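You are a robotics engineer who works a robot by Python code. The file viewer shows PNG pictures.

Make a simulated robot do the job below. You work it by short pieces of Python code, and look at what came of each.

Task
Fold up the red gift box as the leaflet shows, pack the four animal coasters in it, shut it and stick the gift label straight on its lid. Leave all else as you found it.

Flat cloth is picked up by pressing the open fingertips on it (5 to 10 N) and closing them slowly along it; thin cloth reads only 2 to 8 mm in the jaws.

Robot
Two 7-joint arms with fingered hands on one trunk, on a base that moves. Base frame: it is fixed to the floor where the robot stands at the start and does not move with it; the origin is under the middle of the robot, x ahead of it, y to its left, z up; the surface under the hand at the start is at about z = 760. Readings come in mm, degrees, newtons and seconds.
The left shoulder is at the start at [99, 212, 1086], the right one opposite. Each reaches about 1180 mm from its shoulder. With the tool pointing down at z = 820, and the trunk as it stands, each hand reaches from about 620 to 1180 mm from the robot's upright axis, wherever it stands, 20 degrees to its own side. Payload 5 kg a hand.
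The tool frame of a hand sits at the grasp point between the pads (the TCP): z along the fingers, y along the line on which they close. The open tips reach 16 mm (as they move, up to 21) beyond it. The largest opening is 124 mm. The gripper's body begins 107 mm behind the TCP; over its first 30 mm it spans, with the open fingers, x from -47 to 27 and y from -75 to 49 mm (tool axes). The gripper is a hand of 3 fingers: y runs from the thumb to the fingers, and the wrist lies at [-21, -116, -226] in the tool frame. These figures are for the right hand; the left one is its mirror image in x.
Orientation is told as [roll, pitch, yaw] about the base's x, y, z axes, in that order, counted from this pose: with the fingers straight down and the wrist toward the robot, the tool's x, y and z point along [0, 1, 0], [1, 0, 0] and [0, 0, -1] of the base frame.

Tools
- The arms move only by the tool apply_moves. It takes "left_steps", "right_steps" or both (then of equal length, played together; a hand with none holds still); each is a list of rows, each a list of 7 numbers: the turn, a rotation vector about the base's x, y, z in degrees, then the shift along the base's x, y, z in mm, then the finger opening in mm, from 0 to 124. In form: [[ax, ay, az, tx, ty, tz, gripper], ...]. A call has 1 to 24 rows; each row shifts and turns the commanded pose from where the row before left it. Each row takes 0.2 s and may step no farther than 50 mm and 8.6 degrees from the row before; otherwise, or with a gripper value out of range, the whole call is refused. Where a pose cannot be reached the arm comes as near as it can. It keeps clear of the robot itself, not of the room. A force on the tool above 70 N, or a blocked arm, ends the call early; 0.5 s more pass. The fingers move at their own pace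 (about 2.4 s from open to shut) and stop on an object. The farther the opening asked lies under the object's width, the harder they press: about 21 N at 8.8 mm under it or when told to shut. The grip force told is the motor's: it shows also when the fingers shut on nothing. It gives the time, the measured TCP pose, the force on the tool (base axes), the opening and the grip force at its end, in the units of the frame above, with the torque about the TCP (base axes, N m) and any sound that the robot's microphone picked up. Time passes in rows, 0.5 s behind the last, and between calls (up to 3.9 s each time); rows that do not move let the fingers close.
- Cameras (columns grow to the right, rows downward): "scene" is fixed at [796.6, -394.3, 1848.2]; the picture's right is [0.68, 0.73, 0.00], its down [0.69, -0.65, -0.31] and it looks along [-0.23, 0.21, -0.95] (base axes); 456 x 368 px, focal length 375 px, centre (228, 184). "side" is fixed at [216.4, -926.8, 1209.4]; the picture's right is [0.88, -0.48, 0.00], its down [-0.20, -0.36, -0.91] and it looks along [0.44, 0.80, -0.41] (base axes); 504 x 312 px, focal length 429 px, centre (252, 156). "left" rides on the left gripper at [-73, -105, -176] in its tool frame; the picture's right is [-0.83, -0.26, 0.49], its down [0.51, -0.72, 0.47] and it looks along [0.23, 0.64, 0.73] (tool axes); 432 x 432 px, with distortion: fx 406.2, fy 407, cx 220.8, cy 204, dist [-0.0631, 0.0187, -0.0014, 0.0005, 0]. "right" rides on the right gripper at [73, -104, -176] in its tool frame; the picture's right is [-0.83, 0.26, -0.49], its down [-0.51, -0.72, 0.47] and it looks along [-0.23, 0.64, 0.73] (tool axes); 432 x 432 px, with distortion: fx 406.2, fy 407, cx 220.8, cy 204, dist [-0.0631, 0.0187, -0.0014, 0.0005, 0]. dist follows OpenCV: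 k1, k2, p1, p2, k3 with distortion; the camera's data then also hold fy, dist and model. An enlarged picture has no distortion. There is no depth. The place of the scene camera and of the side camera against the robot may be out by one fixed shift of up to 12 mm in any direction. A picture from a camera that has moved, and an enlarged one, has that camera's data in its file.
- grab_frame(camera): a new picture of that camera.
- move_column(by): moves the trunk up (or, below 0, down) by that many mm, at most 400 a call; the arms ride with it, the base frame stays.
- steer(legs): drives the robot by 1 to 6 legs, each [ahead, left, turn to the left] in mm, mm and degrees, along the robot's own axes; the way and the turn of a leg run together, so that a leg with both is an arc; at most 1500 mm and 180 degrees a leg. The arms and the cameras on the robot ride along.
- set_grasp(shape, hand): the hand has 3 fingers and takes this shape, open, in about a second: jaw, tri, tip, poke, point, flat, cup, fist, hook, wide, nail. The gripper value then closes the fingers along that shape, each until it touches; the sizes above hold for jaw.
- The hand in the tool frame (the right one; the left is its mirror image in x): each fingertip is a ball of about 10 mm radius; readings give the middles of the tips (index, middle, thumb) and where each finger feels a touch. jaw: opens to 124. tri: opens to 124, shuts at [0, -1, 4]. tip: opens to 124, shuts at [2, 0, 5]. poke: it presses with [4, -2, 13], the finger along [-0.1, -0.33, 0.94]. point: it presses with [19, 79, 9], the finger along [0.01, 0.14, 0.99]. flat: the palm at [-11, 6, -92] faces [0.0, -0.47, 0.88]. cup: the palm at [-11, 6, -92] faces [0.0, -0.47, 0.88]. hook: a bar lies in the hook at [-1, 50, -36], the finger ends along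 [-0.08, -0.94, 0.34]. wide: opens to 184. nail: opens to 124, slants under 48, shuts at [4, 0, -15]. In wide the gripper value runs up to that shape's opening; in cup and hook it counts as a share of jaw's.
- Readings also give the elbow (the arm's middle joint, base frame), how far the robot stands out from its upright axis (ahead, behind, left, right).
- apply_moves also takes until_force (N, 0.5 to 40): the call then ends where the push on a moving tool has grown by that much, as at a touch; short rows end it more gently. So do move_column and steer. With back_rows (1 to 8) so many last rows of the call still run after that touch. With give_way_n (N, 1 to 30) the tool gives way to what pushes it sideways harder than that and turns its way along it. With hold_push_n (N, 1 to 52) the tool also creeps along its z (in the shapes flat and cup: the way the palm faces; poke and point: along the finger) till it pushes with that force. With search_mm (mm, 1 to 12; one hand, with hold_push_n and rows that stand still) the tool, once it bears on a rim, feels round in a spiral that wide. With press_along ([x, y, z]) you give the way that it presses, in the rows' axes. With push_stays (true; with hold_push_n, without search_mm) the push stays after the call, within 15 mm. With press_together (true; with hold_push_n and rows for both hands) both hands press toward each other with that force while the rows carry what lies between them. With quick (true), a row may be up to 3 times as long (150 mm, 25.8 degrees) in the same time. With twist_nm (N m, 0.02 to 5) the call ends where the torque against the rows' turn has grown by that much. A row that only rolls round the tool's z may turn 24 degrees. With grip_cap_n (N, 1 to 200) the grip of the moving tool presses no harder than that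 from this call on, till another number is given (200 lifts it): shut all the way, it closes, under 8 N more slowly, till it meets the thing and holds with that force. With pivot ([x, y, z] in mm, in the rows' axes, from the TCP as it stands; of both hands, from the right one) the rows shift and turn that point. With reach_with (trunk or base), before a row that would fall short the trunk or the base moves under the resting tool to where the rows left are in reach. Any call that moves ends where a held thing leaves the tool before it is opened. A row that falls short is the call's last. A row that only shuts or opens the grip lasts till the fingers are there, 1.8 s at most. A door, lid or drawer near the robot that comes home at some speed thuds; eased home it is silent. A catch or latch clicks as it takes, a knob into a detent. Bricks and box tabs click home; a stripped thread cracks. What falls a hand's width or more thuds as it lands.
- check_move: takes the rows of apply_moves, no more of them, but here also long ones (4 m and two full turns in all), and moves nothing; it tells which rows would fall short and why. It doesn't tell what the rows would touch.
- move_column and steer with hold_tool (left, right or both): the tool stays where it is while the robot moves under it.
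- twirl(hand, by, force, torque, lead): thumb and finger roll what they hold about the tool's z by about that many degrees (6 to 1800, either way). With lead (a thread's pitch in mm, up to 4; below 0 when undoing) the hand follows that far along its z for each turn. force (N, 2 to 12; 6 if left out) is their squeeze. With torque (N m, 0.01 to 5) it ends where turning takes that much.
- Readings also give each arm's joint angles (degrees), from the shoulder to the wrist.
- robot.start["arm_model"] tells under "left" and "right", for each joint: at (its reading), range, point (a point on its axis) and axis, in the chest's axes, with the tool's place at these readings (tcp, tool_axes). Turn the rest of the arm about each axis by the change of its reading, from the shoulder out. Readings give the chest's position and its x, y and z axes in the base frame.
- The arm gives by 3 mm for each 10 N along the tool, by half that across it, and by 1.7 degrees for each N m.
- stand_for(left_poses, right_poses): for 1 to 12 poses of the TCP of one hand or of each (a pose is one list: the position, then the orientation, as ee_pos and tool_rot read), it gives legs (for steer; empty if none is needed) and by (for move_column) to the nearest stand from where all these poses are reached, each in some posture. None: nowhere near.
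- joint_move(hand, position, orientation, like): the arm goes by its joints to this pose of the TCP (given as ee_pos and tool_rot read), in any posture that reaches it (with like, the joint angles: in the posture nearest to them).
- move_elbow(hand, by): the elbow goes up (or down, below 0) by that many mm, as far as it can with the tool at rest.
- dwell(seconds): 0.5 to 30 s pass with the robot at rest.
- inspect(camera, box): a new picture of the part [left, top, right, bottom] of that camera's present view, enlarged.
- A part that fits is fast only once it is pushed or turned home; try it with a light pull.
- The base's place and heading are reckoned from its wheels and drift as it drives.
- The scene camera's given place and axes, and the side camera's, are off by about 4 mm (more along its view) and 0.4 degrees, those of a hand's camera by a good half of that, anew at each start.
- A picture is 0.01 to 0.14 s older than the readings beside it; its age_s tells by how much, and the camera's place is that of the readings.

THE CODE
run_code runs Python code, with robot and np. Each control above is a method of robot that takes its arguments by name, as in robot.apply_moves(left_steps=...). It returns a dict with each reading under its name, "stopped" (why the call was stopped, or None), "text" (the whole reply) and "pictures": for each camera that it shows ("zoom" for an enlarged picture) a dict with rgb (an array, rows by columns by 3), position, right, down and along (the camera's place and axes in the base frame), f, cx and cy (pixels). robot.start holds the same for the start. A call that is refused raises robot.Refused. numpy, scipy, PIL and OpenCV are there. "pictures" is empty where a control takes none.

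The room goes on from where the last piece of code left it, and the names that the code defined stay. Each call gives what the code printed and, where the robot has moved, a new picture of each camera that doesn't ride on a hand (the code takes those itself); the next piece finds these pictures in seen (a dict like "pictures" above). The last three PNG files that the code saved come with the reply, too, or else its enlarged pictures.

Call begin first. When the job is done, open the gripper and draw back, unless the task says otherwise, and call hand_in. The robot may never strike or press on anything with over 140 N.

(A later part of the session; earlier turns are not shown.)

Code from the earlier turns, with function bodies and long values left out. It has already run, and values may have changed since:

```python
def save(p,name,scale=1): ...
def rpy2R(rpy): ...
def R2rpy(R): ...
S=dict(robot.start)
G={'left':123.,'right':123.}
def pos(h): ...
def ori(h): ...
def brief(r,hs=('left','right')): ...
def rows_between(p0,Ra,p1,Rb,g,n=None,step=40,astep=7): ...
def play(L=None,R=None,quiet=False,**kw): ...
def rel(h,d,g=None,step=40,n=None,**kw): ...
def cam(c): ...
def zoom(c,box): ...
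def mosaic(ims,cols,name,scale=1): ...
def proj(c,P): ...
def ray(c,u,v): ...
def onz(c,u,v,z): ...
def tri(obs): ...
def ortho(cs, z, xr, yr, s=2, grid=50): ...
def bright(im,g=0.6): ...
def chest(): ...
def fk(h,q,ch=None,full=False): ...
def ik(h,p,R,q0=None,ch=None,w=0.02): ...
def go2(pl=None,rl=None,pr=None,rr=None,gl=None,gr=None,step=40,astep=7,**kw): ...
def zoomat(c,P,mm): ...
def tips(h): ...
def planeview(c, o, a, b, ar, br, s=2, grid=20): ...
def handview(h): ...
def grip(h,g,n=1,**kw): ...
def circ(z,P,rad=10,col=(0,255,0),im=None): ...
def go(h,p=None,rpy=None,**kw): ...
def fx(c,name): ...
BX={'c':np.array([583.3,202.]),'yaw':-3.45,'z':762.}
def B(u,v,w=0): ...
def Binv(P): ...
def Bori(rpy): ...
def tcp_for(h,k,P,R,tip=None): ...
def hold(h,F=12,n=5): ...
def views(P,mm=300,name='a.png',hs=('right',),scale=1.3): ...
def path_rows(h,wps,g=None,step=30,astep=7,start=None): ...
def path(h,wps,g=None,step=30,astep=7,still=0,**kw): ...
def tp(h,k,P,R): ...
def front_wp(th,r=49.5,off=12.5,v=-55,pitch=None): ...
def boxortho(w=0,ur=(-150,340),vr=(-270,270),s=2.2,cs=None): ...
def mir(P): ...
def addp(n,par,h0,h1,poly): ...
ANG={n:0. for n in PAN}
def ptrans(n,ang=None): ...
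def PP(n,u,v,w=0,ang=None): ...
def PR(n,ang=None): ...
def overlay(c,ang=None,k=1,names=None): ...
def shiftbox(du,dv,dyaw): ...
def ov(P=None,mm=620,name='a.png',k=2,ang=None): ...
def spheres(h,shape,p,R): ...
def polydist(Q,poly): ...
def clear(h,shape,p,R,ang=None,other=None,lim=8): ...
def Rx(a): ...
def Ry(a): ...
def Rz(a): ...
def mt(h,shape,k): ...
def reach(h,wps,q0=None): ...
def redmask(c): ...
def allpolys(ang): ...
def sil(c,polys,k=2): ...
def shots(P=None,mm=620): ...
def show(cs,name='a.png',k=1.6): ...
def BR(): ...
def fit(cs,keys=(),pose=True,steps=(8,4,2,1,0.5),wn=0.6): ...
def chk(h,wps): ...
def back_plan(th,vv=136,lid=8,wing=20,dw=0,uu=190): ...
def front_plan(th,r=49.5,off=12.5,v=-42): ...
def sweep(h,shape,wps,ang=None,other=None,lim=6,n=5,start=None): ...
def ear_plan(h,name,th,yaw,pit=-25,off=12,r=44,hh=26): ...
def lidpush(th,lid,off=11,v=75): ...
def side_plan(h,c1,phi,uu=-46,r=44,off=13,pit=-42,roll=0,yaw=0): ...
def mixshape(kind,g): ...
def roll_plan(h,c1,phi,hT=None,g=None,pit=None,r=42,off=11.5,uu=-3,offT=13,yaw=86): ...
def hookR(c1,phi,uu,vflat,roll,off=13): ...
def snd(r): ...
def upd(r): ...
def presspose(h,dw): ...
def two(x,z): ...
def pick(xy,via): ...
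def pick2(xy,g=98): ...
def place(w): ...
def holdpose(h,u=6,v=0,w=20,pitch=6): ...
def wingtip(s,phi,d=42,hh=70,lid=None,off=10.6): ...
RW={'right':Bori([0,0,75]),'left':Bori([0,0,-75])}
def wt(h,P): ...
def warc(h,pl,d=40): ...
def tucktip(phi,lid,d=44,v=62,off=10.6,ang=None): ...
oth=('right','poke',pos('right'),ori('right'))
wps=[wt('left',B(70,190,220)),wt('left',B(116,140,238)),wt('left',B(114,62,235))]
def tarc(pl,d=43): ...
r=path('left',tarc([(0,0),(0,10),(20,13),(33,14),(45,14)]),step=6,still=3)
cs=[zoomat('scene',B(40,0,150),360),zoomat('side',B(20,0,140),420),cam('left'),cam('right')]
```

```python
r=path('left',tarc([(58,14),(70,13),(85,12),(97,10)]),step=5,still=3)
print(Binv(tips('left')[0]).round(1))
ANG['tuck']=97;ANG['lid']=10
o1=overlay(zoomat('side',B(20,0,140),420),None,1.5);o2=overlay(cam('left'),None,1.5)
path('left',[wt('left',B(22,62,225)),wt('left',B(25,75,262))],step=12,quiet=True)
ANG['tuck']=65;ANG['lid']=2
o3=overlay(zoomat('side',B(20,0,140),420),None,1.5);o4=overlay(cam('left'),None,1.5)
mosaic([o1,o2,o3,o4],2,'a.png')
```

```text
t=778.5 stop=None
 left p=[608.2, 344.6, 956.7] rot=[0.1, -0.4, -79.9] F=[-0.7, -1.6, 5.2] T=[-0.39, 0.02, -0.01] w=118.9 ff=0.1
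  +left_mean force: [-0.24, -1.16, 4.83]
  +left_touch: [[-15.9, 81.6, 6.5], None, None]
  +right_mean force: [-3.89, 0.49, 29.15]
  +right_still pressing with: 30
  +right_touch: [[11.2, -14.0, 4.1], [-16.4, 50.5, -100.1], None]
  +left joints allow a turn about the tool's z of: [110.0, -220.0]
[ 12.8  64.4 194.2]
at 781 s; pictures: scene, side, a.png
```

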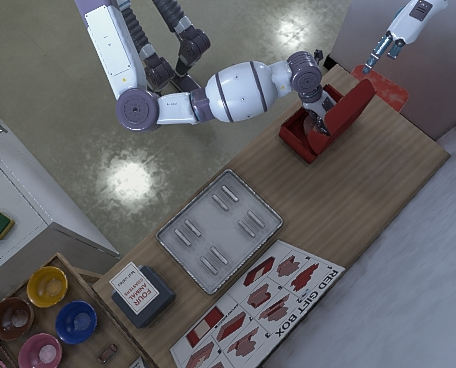

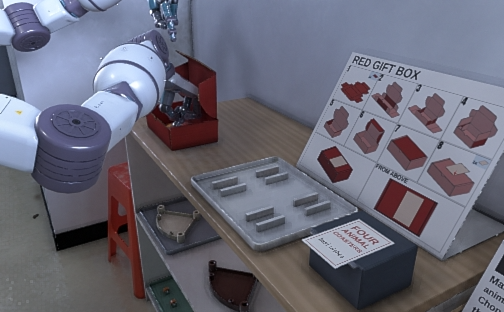

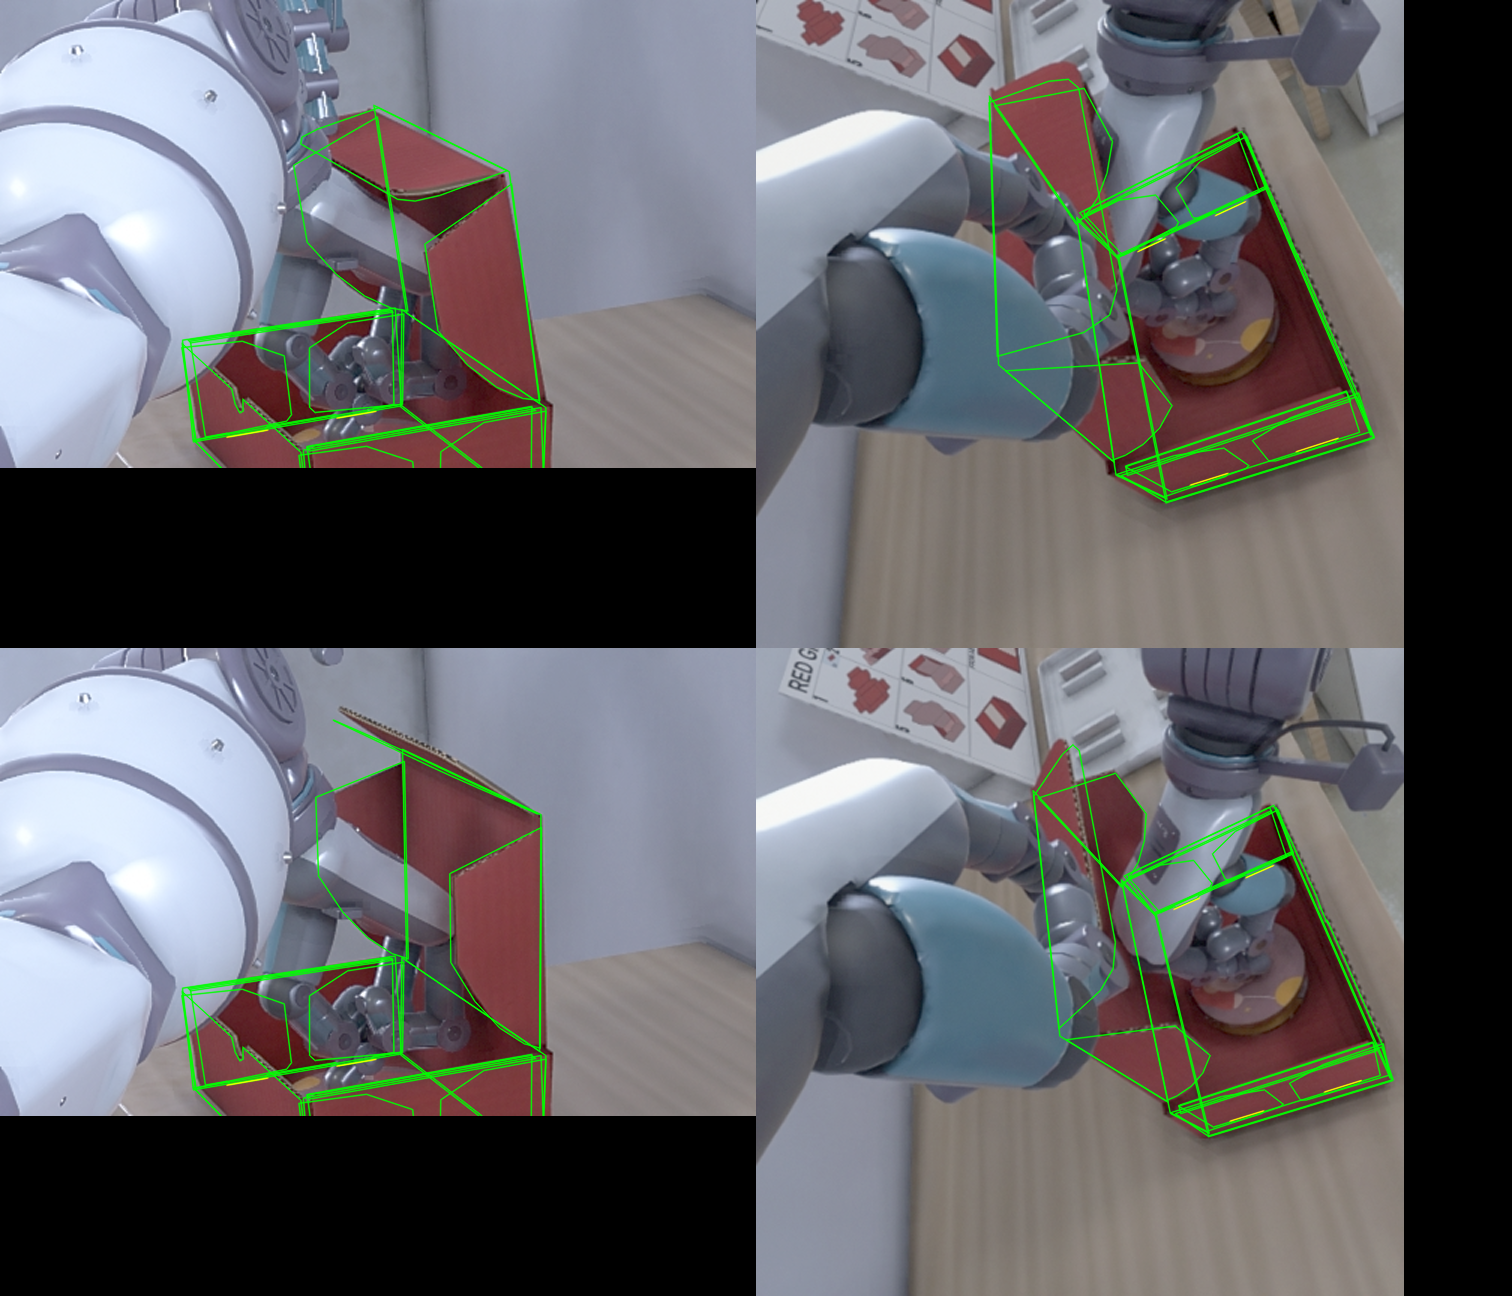

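```python
path('left',[wt('left',B(24,62,232))],step=15,quiet=True)
r=path('left',tarc([(70,9),(85,11),(97,10),(104,8)]),step=5,still=2,quiet=True)
print(Binv(tips('left')[0]).round(1),S['left_force'],S['right_force'],r.get('right_touch'))
ANG['tuck']=97;ANG['lid']=9
o1=overlay(zoomat('side',B(20,0,140),420),None,1.5)
path('left',[wt('left',B(22,62,225)),wt('left',B(25,85,262)),wt('left',B(-10,230,230))],step=15,quiet=True)
rel('right',[-6,0,40],n=5,quiet=True)
print(Binv(pos('right')).round(1))
ANG['tuck']=65;ANG['lid']=2
p,R=holdpose('right',pitch=5)
wps=[(p+[-30,0,45],R),(p+[-70,-10,90],R),(B(-140,-130,170),Bori([0,0,30]))]
sweep('right','poke',wps,lim=8)
path('right',wps,quiet=True)
cs=shots(B(0,0,110),480); BX0=dict(BX); fit(cs,('lid','tuck','wingR','back'),steps=(3,1.5,0.7))
mosaic([o1]+[overlay(c,None,1.5) for c in cs],2,'a.png')
```

```text
[ 19.5  64.6 187.1] [0.2, -0.2, -0.5] [-0.3, 0.4, 30.9] [[9.5, -15.5, 2.7], None, None]
[-1.2 -5.1 42.8]
fit [595.  202.7] 0.32 {'lid': 3.4, 'tuck': 57.2, 'wingR': 86.6, 'back': 85.5} 11563
at 793 s; pictures: scene, side, a.png
```

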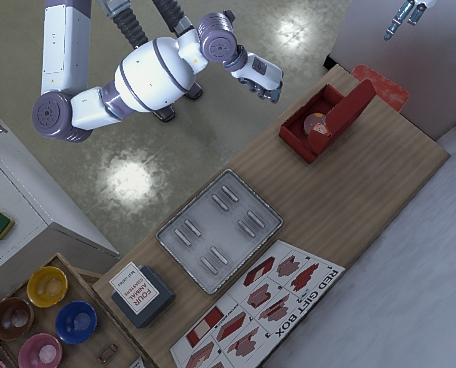

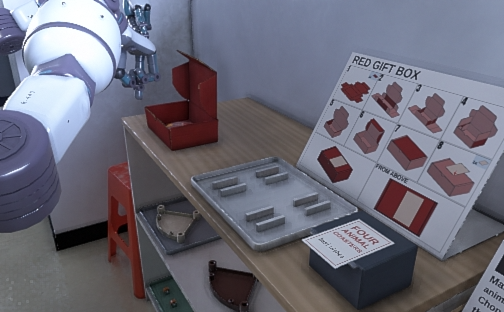

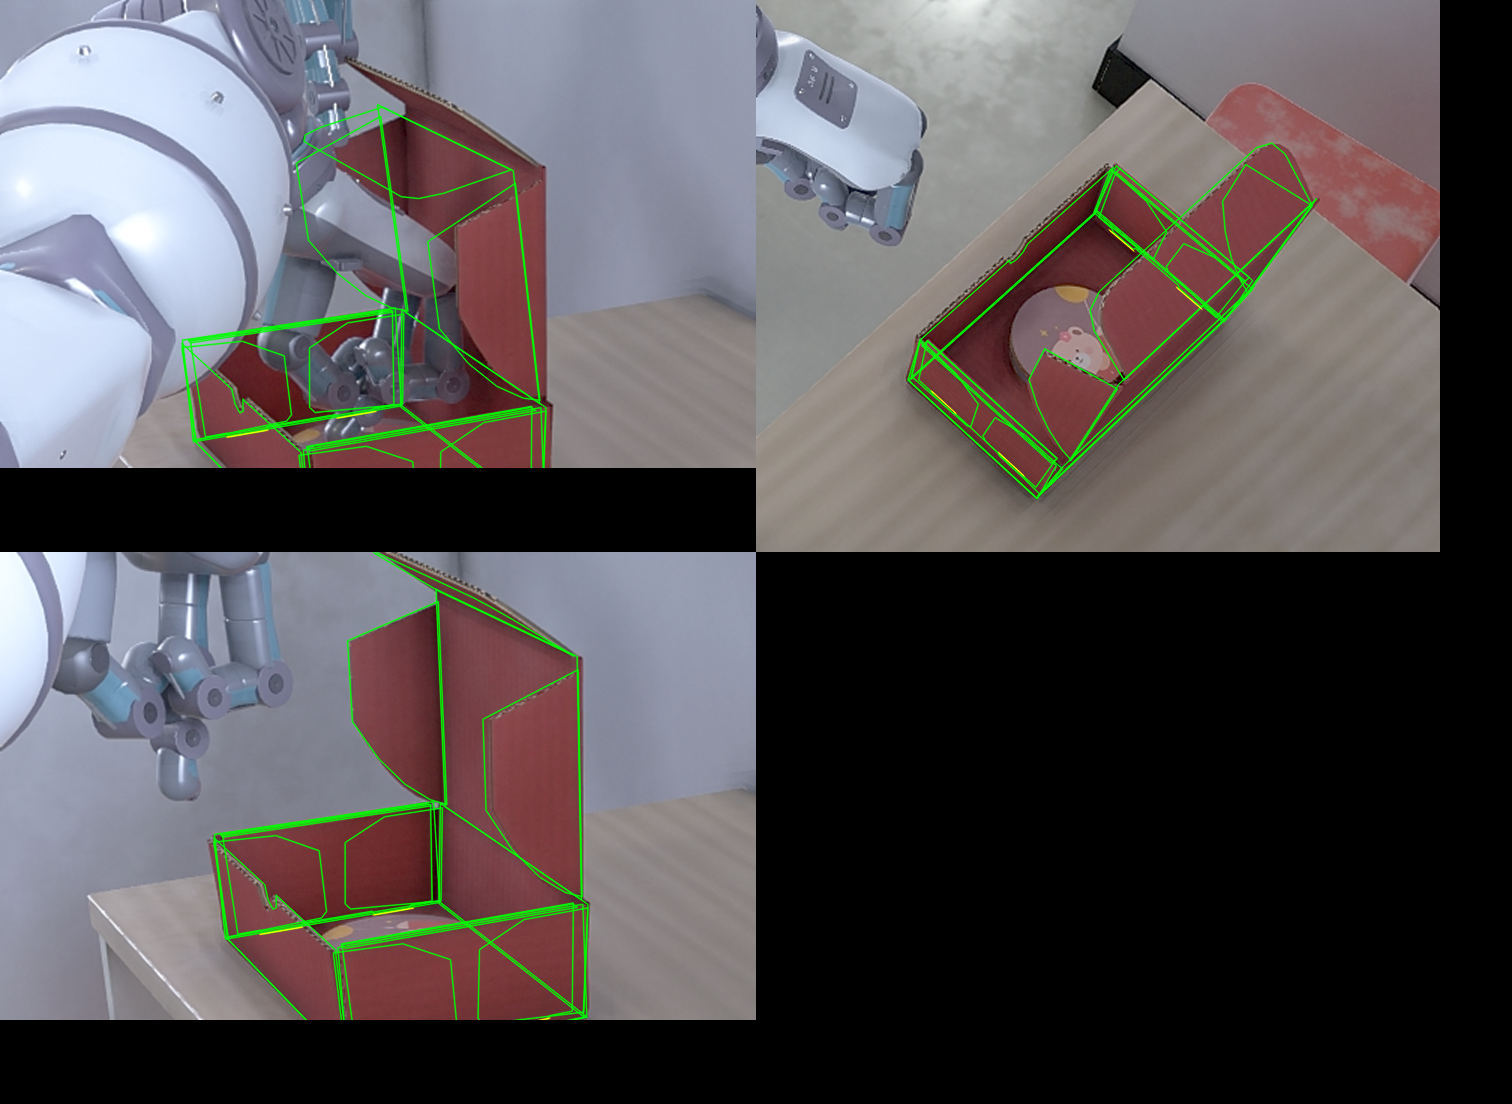

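```python
BX['c']=np.array([592.,202.]);BX['yaw']=0.4;ANG['lid']=3;ANG['tuck']=57;ANG['wingR']=85;ANG['front']=87
r=upd(robot.set_grasp(shape='wide',hand='left'));G['left']=184
r=upd(robot.set_grasp(shape='jaw',hand='right'));G['right']=120
for g in (184,165,140,165):
    play(L=[[0]*6+[g]]*6,R=[[0]*6+[120]]*6,quiet=True); print(g,S['left_gripper_width'],S['left_fingertips'])
print(S['right_fingertips'])
def two_pose(Pt,Pf):
    d=Pf-Pt;D=np.linalg.norm(d);db=BR().T@d;pit=-np.degrees(np.arctan2(db[2],db[0]))-np.degrees(1.5/D)
    R=Bori([0,pit,0]);g=D-20.5
    return (Pt+Pf)/2-R@np.array([0,0,4.2]),R,g,pit
VC=25
def A(lid,phi): a=dict(ANG);a['lid']=lid;a['tuck']=phi;return a
def fing(lid,h): return PP('lid',129.5+h,VC,-1.3-10.6,A(lid,57))
def thum(lid,phi,d): return PP('tuck',259+d,VC,-1.3-11.0,A(lid,phi))
for rho in (45,55,65):
    R=BR()@Rx(-rho)@rpy2R([0,0,0]);p=B(0,78,28)
    print(rho,R[:,2].round(2),clear('left','jaw120',p,R,lim=15),reach('left',[(p,R)])[0])
for lid in (3,20,40,60):
    P=fing(lid,103);R=Bori([0,0,0]);p=P-R@np.array([0,71,4.5]);print(lid,Binv(P).round(),clear('right','jaw120',p,R,A(lid,57),lim=8),reach('right',[(p,R)])[0])
for lid,phi,d,h in ((62,57,40,103),(62,70,40,100),(63,85,40,97),(65,99,38,95),(70,100,35,93),(75,99,31,90)):
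    p,R,g,pit=two_pose(thum(lid,phi,d),fing(lid,h));print(lid,phi,'tip',Binv(PP('tuck',315,0,-2.6,A(lid,phi))).round(1),'th',Binv(thum(lid,phi,d)).round(),round(g),round(pit),clear('right',mixshape('jaw',g),p,R,A(lid,phi),lim=8),reach('right',[(p,R)])[0])
print('front inner top',Binv(PP('front',-129,50,0)).round(1))
```

```text
184 184.2 [[-8.6, 101.0, -19.6], [15.3, 102.1, -18.4], [0.0, -103.2, -20.3]]
165 166.6 [[-8.5, 92.3, -11.1], [15.7, 92.6, -9.6], [-0.3, -93.8, -10.2]]
140 139.2 [[-8.1, 79.0, -0.6], [14.4, 80.0, 1.0], [0.1, -79.9, -2.2]]
165 164.5 [[-8.2, 91.1, -9.9], [15.4, 91.8, -8.6], [0.2, -93.5, -10.1]]
[[8.6, 70.0, 3.8], [-15.2, 70.0, 4.9], [-0.1, -71.2, 2.9]]
45 [ 0.   -0.71 -0.71] th1/inL:-12 th1/topL:-11 th1/outL:-11 th2/front:-10 th1/feL:-10 ix2/back:-10 ix0/wingL:-9 ix1/back:-9 ix1/wingL:-8 md2/back:-7 ix1/topL:-7 ix1/inL:-7 ix0/inL:-7 ix0/topL:-7 th1/front:-5 ix0/outL:-4 ix1/outL:-3 ix1/lid:-3 ix1/beL:-3 ix0/beL:-2 th2/inL:-1 md1/back:0 md1/beL:0 ix0/lid:0 th0/topL:0 th0/outL:0 ix0/back:1 th2/feL:2 md1/outL:2 th0/inL:5 md2/base:5 md2/beL:5 th2/outL:5 md0/back:5 ix2/lid:5 th0/feL:6 md0/outL:6 md0/beL:6 md2/table:7 md1/inL:7 md2/inL:8 md2/outL:8 md0/topL:10 ix2/inL:10 th2/topL:10 ix2/beL:12 md0/inL:13 ix2/wingL:13 md1/topL:13 th0/front:13 md0/lid:15 md1/lid:15 ['e0 m45 el[113, 703, 877]']
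55 [ 0.01 -0.82 -0.57] th1/outL:-12 th1/inL:-12 ix0/topL:-11 ix0/outL:-11 ix1/topL:-10 ix1/outL:-10 th2/front:-10 th1/feL:-10 ix2/back:-10 ix1/beL:-10 ix1/inL:-10 ix1/back:-9 md2/back:-7 ix0/beL:-6 ix0/inL:-6 th1/front:-6 th1/topL:-4 th2/inL:-3 ix1/wingL:-3 ix0/wingL:-2 ix1/lid:-1 th2/feL:-1 ix0/back:0 md1/back:1 md1/beL:1 md1/outL:2 th2/outL:2 th0/outL:3 th0/topL:3 ix0/lid:4 md2/base:4 md2/table:6 md2/beL:6 ix2/lid:6 th0/feL:7 ix2/inL:7 md1/inL:8 md0/outL:8 md0/back:8 th0/inL:9 md0/beL:9 md2/outL:9 ix2/beL:9 md2/inL:9 th2/topL:11 ix2/wingL:12 ix2/outL:12 md1/table:13 ix2/topL:14 th0/front:15 ['e0 m47 el[91, 689, 839]']
65 [ 0.01 -0.91 -0.42] th1/feL:-11 th1/inL:-11 ix1/outL:-10 th1/outL:-10 th2/front:-10 ix2/back:-10 ix1/beL:-10 ix1/inL:-10 ix1/back:-9 md2/back:-7 ix0/outL:-6 th1/front:-6 th2/inL:-5 ix0/topL:-4 ix1/topL:-4 ix0/beL:-3 th2/feL:-3 ix0/inL:0 th2/outL:0 md1/back:1 md1/beL:1 ix0/back:2 md1/outL:2 ix1/lid:3 th1/topL:3 md2/base:3 ix1/wingL:3 ix2/inL:5 md2/table:5 ix0/wingL:6 ix2/beL:6 md2/beL:7 ix2/lid:8 md1/inL:8 ix0/lid:8 th0/outL:8 th0/topL:9 md0/outL:9 ix2/outL:9 md2/outL:10 md0/back:10 md2/inL:11 md0/beL:11 md1/table:11 ix2/wingL:11 th0/feL:11 md1/base:13 th2/topL:13 ix2/topL:14 th0/inL:14 ['e0 m50 el[75, 679, 816]']
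3 [ 85.  25. 164.] ix1/lid:-6 ix1/tuck:-6 ix2/lid:-4 ix2/tuck:-1 md2/lid:0 ix0/tuck:6 ['e0 m32 el[304, -195, 1117]']
20 [ 54.  25. 164.] md2/lid:0 ix2/lid:0 ix1/lid:2 ix1/tuck:2 ix2/tuck:4 ['e0 m31 el[300, -207, 1124]']
40 [ 20.  25. 152.] md2/lid:0 ix2/lid:1 ['e0 m30 el[295, -219, 1124]']
60 [ -7.  25. 129.] md2/lid:0 ix2/lid:1 ['e0 m30 el[292, -226, 1116]']
62 57 tip [-89.3  -0.  109. ] th [-79.  25. 125.] 49 -2 md2/lid:-2 th2/tuck:-1 ix2/lid:0 ['e0 m31 el[294, -219, 1099]']
62 70 tip [-83.   0.  98.] th [-76.  25. 115.] 49 -8 md2/lid:-2 th2/tuck:-1 ix2/lid:0 ['e0 m30 el[291, -224, 1078]']
63 85 tip [-73.3   0.   84.9] th [-72.  25. 104.] 48 -16 md2/lid:-2 th2/tuck:-1 ix2/lid:0 ['e0 m29 el[284, -228, 1038]']
65 99 tip [-62.1   0.   73.3] th [-65.  25.  94.] 43 -24 md2/lid:-2 th2/tuck:-1 ix2/lid:-1 ['e0 m27 el[267, -225, 973]']
70 100 tip [-61.7  -0.   61.3] th [-66.  25.  84.] 42 -26 md2/lid:-2 th2/tuck:-1 ix2/lid:-1 ['e0 m26 el[249, -216, 921]']
75 99 tip [-62.1   0.   49.9] th [-67.  25.  76.] 42 -25 md2/lid:-2 th2/tuck:-1 ix2/lid:-1 th2/front:4 ['e0 m26 el[245, -214, 910]']
front inner top [-68.5  50.   61.2]
at 804 s; pictures: scene, side
```

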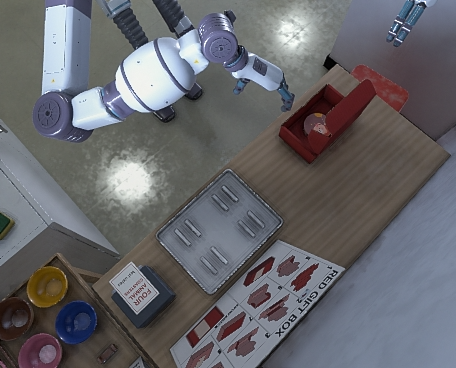

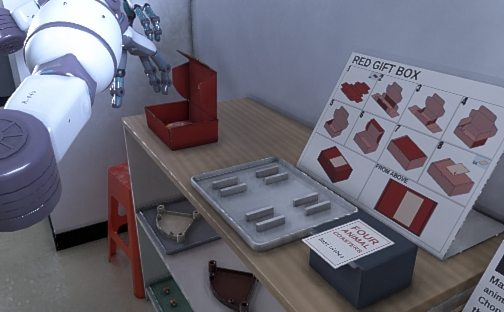

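```python
r=upd(robot.set_grasp(shape='point',hand='left'));G['left']=0
RH=Bori([0,0,-80])
def hl(u,v,w): return (tcp_for('left',0,B(u,v,w),RH,tip=mt('left','point',0)),RH)
wps=[hl(0,150,120),hl(5,110,84)]
sweep('left','point',wps,lim=8)
path('left',wps,quiet=True)
print(Binv(tips('left')).round(1),Binv(PP('topL',0,174,-2.6)).round(1))
cs=[zoomat('scene',B(0,100,70),150),zoomat('side',B(0,100,70),200),zoomat('left',B(0,100,64),170)]
mosaic([overlay(c,None,1.4) for c in cs]+[bright(cs[2])],2,'a.png')
```

```text
[[  6.3 110.9  82.7]
 [ 23.6 200.5 152.1]
 [ -5.2 149.9 115.2]] [  0. 105.  64.]
at 808 s; pictures: scene, side, a.png
```

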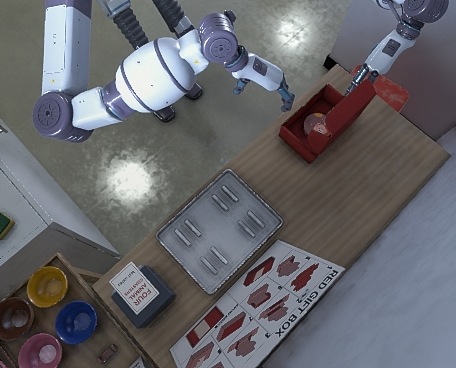

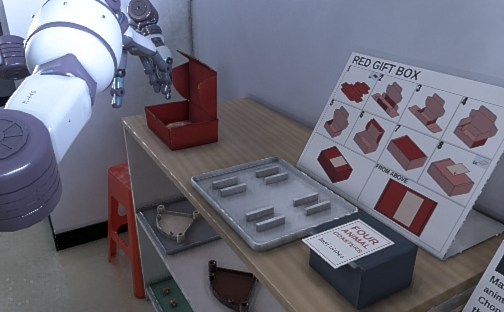

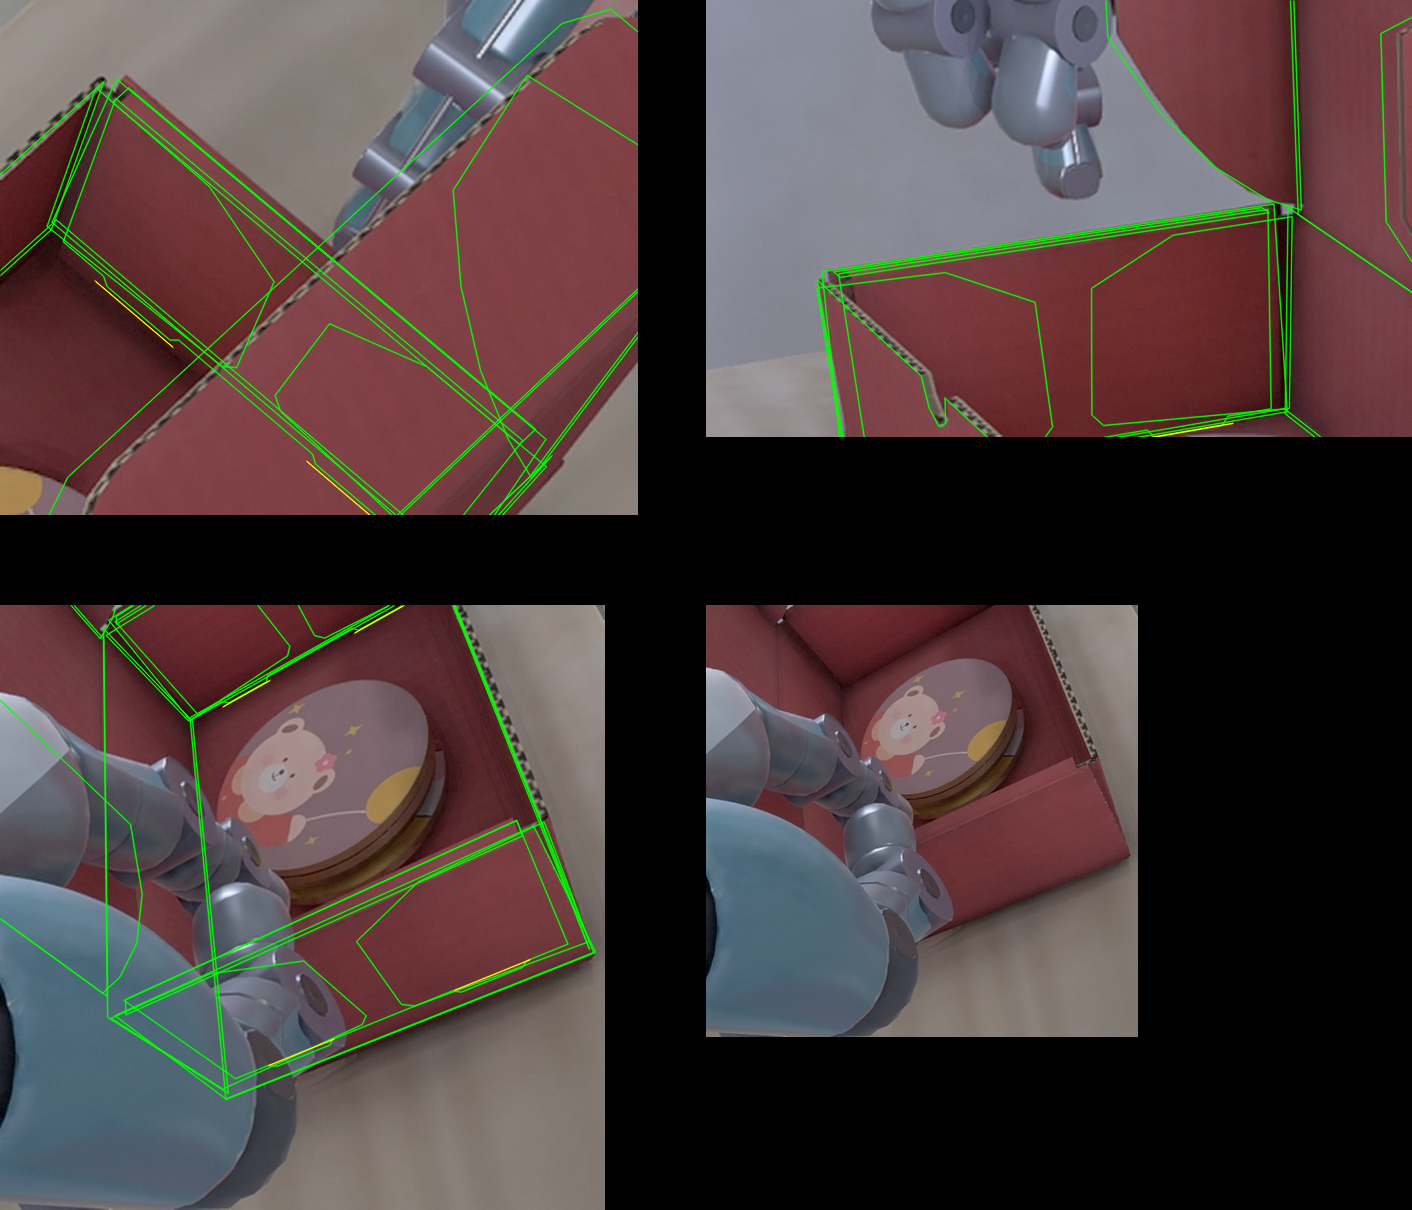

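```python
path('left',[hl(-8,107.5,80)],quiet=True)
r=path('left',[hl(-8,107.5,71)],step=1.5,until_force=3,quiet=True);print(Binv(tips('left')[0]).round(1),r.get('left_touch'),S['left_fingertips'][0])
r=hold('left',20,6);print(Binv(tips('left')[0]).round(1),r.get('left_touch'),S['left_fingertips'][0])
VC=35
R0=Bori([0,0,0])
def fp(P,R=R0,g=120): return (P-R@np.array([0,g/2+10.5,4.5]),R,g)
wps=[(B(-90,-40,290),R0,120),fp(B(104,VC,262)),fp(B(104,VC,200)),fp(B(100,VC,168))]
oth=('left','point',pos('left'),ori('left'))
sweep('right','jaw120',wps,lim=12,other=oth)
print(reach('right',wps)[0])
for lid in (3,20,40,60):
    p,R,g=fp(fing(lid,103));print(lid,clear('right','jaw120',p,R,A(lid,57),other=oth,lim=15),'|',clear('left','point',pos('left'),ori('left'),A(lid,57),lim=5))
for lid,phi,d,h in ((62,57,40,103),(63,85,40,97),(65,99,38,95),(75,99,31,90)):
    p,R,g,pit=two_pose(thum(lid,phi,d),fing(lid,h));print(lid,phi,clear('right',mixshape('jaw',g),p,R,A(lid,phi),other=oth,lim=15),'|',clear('left','point',pos('left'),ori('left'),A(lid,phi),lim=5))
```

```text
[ -7.6 108.7  70.8] [[-18.5, 79.4, 7.8], None, None] [-18.8, 77.7, -0.3]
t=812.1 stop=None
 left p=[587.6, 390.8, 828.3] rot=[-0.1, -2.4, -79.8] F=[0.8, 3.5, 16.8] T=[-1.43, 0.05, 0.0] w=0.3 ff=0.2
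  +left_mean force: [-0.36, 2.35, 12.64]
  +left_still pressing with: 20
  +left_touch: [[-18.5, 77.7, 5.4], None, None]
  +right_mean force: [0.02, 0.1, -0.15]
  +left joints allow a turn about the tool's z of: [120.0, -210.0]
[ -9.  108.4  69.5] [[-18.5, 77.7, 5.4], None, None] [-19.5, 78.4, -0.9]
  seg 3 1.0 ix1/lid:10 ix1/tuck:10 ix2/lid:12
['e0 m25 el[257, -277, 1202]', 'e0 m30 el[307, -170, 1174]', 'e0 m32 el[308, -175, 1136]', 'e0 m33 el[308, -179, 1116]']
3 ix1/lid:-5 ix1/tuck:-5 ix2/lid:-3 ix2/tuck:0 md2/lid:1 ix0/tuck:6 md1/lid:9 md1/tuck:9 ix0/lid:10 md2/tuck:14 | ix2/topL:-4 ix2/outL:-4 ix2/inL:-2
20 md2/lid:1 ix2/lid:1 ix1/lid:2 ix1/tuck:2 ix2/tuck:4 md1/lid:13 | ix2/topL:-4 ix2/outL:-4 ix2/inL:-2
40 md2/lid:0 ix2/lid:1 ix1/lid:9 ix1/tuck:11 ix2/tuck:11 | ix2/topL:-4 ix2/outL:-4 ix2/wingL:-3 ix2/inL:-2 ix1/wingL:-1
60 md2/lid:0 ix2/lid:1 ix1/lid:14 | ix2/topL:-4 ix2/outL:-4 ix2/wingL:-4 ix2/inL:-2 ix1/wingL:2
62 57 md2/lid:-2 th2/tuck:-1 ix2/lid:0 md1/lid:15 | ix2/topL:-4 ix2/outL:-4 ix2/wingL:-3 ix2/inL:-2 ix1/wingL:2
63 85 md2/lid:-2 th2/tuck:-1 ix2/lid:0 ix1/lid:15 | ix2/topL:-4 ix2/outL:-4 ix2/wingL:-3 ix2/inL:-2 ix1/wingL:3
65 99 md2/lid:-2 th2/tuck:-1 ix2/lid:-1 ix1/lid:14 | ix2/topL:-4 ix2/outL:-4 ix2/wingL:-3 ix2/inL:-2 ix1/wingL:3
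75 99 md2/lid:-2 th2/tuck:-1 ix2/lid:-1 th2/front:4 | ix2/topL:-4 ix2/outL:-4 ix2/inL:-2 ix2/wingL:-2 ix1/wingL:4 ix1/lid:4 ix2/lid:5
at 812 s; pictures: scene, side
```

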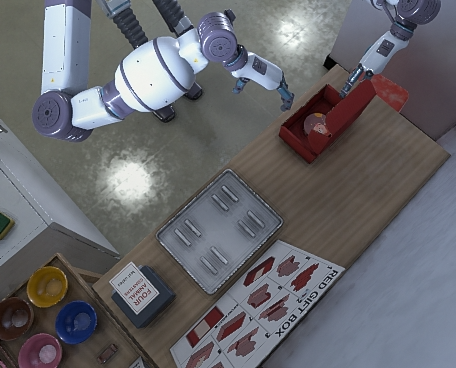

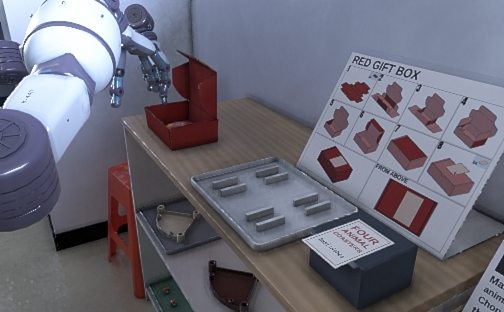

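```python
path('right',wps,quiet=True,grip_cap_n=30)
def lidarc(ls,h=103): return [fp(fing(l,h)) for l in ls]
r=path('right',lidarc([5,12,20,28,35]),step=8,still=2,quiet=True);print(S['right_force'],S['right_mean force'],S['left_force'],r['stopped'])
r=path('right',lidarc([40,45,50]),step=4,still=2,quiet=True,until_force=5);print(S['right_force'],S['right_mean force'],S['left_force'],r['stopped'],r.get('left_touch'),r.get('right_touch'))
ANG['lid']=50
cs=[zoomat('scene',B(0,0,90),330),zoomat('side',B(0,0,90),330),cam('left'),cam('right')]
show(cs,'a.png',1.5)
```

```text
[2.5, 0.5, 0.1] [3.19, -0.02, 0.44] [0.9, -0.3, 21.3] None
!! off [15.1 -0.3 10.7] stopped in row 6 (right hand): the force on the tool changed by as much as was asked; the commanded pose now lies on the row's line, as far along as the tool got [111.6, 23.1, -71.6, 102.9, 44.8, -94.8, 70.8]
[4.9, -0.7, 3.6] [3.19, -0.02, 0.44] [-1.6, -1.0, 19.2] stopped in row 6 (right hand): the force on the tool changed by as much as was asked; the commanded pose now lies on the row's line, as far along as the tool got [[-18.0, 79.7, 3.4], None, None] [[8.2, 53.9, 11.3], None, None]
at 821 s; pictures: scene, side, a.png
```

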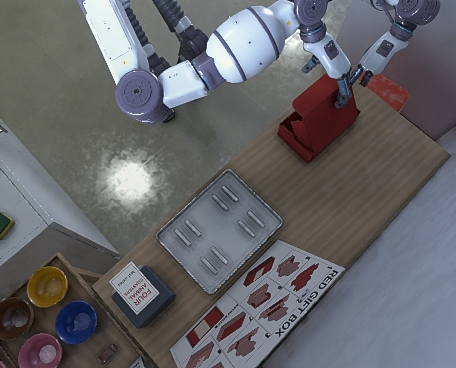

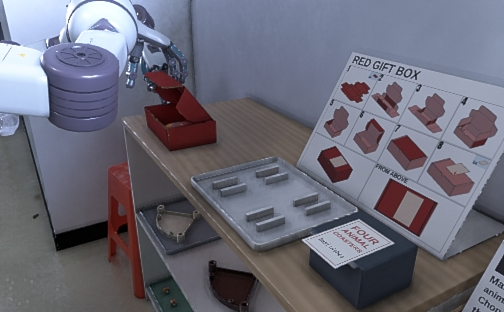

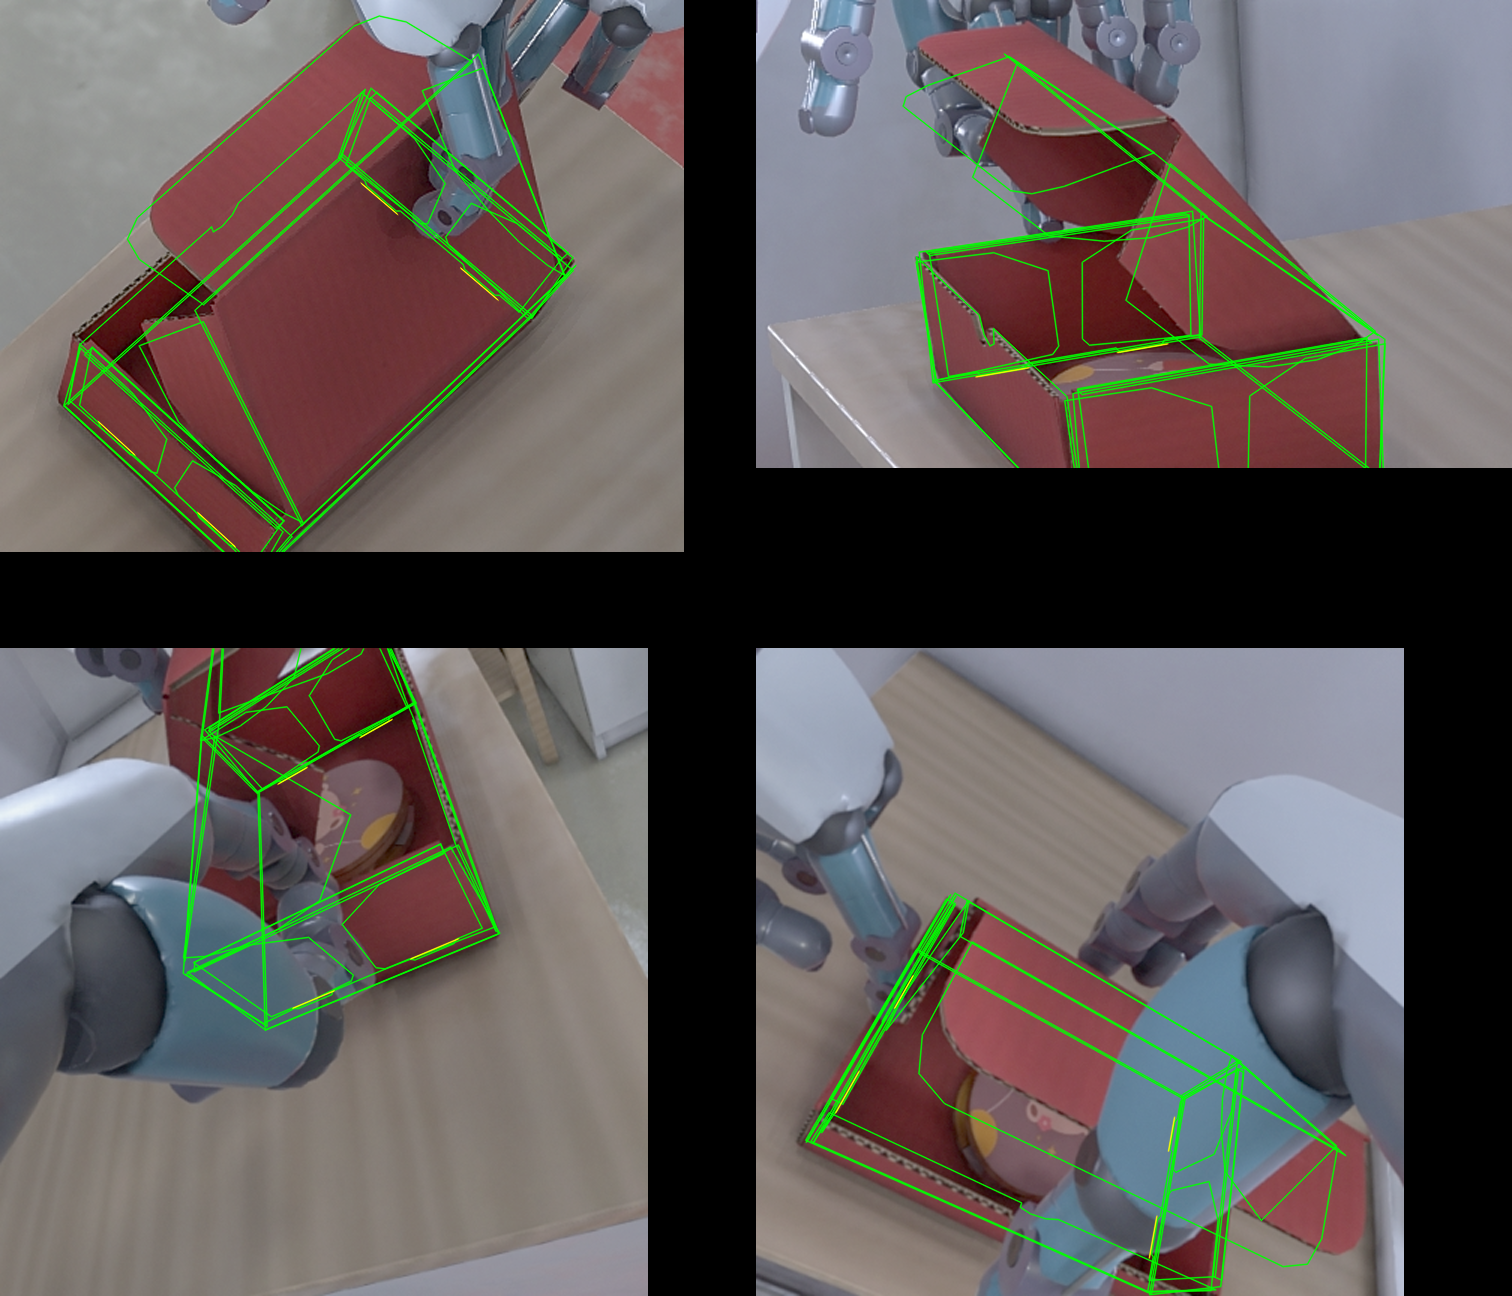

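```python
print(S['right_fingertips'],S['right_gripper_width'],S['right_finger_force'],Binv(tips('right')).round(1))
cs=shots(B(0,0,90),400); fit(cs,('lid','tuck'),steps=(3,1.5,0.7))
z=[zoomat('side',B(30,-100,70),130),zoomat('side',B(30,100,70),150),zoomat('scene',B(30,-100,70),140),zoomat('right',B(20,100,70),110)]
mosaic([bright(c) for c in z],2,'a.png',1.6)
mosaic([overlay(c,None,1.5) for c in z],2,'b.png')
```

```text
[[8.5, 59.0, 6.9], [-15.6, 69.5, 4.7], [-0.1, -69.9, 2.9]] 115.8 0.1 [[   9.2   42.6  150.1]
 [  19.5   18.5  152.4]
 [-119.8   34.9  153. ]]
fit [590.7 200.7] -1.17 {'lid': 43.7, 'tuck': 47.6} 12411
at 821 s; pictures: a.png, b.png
```

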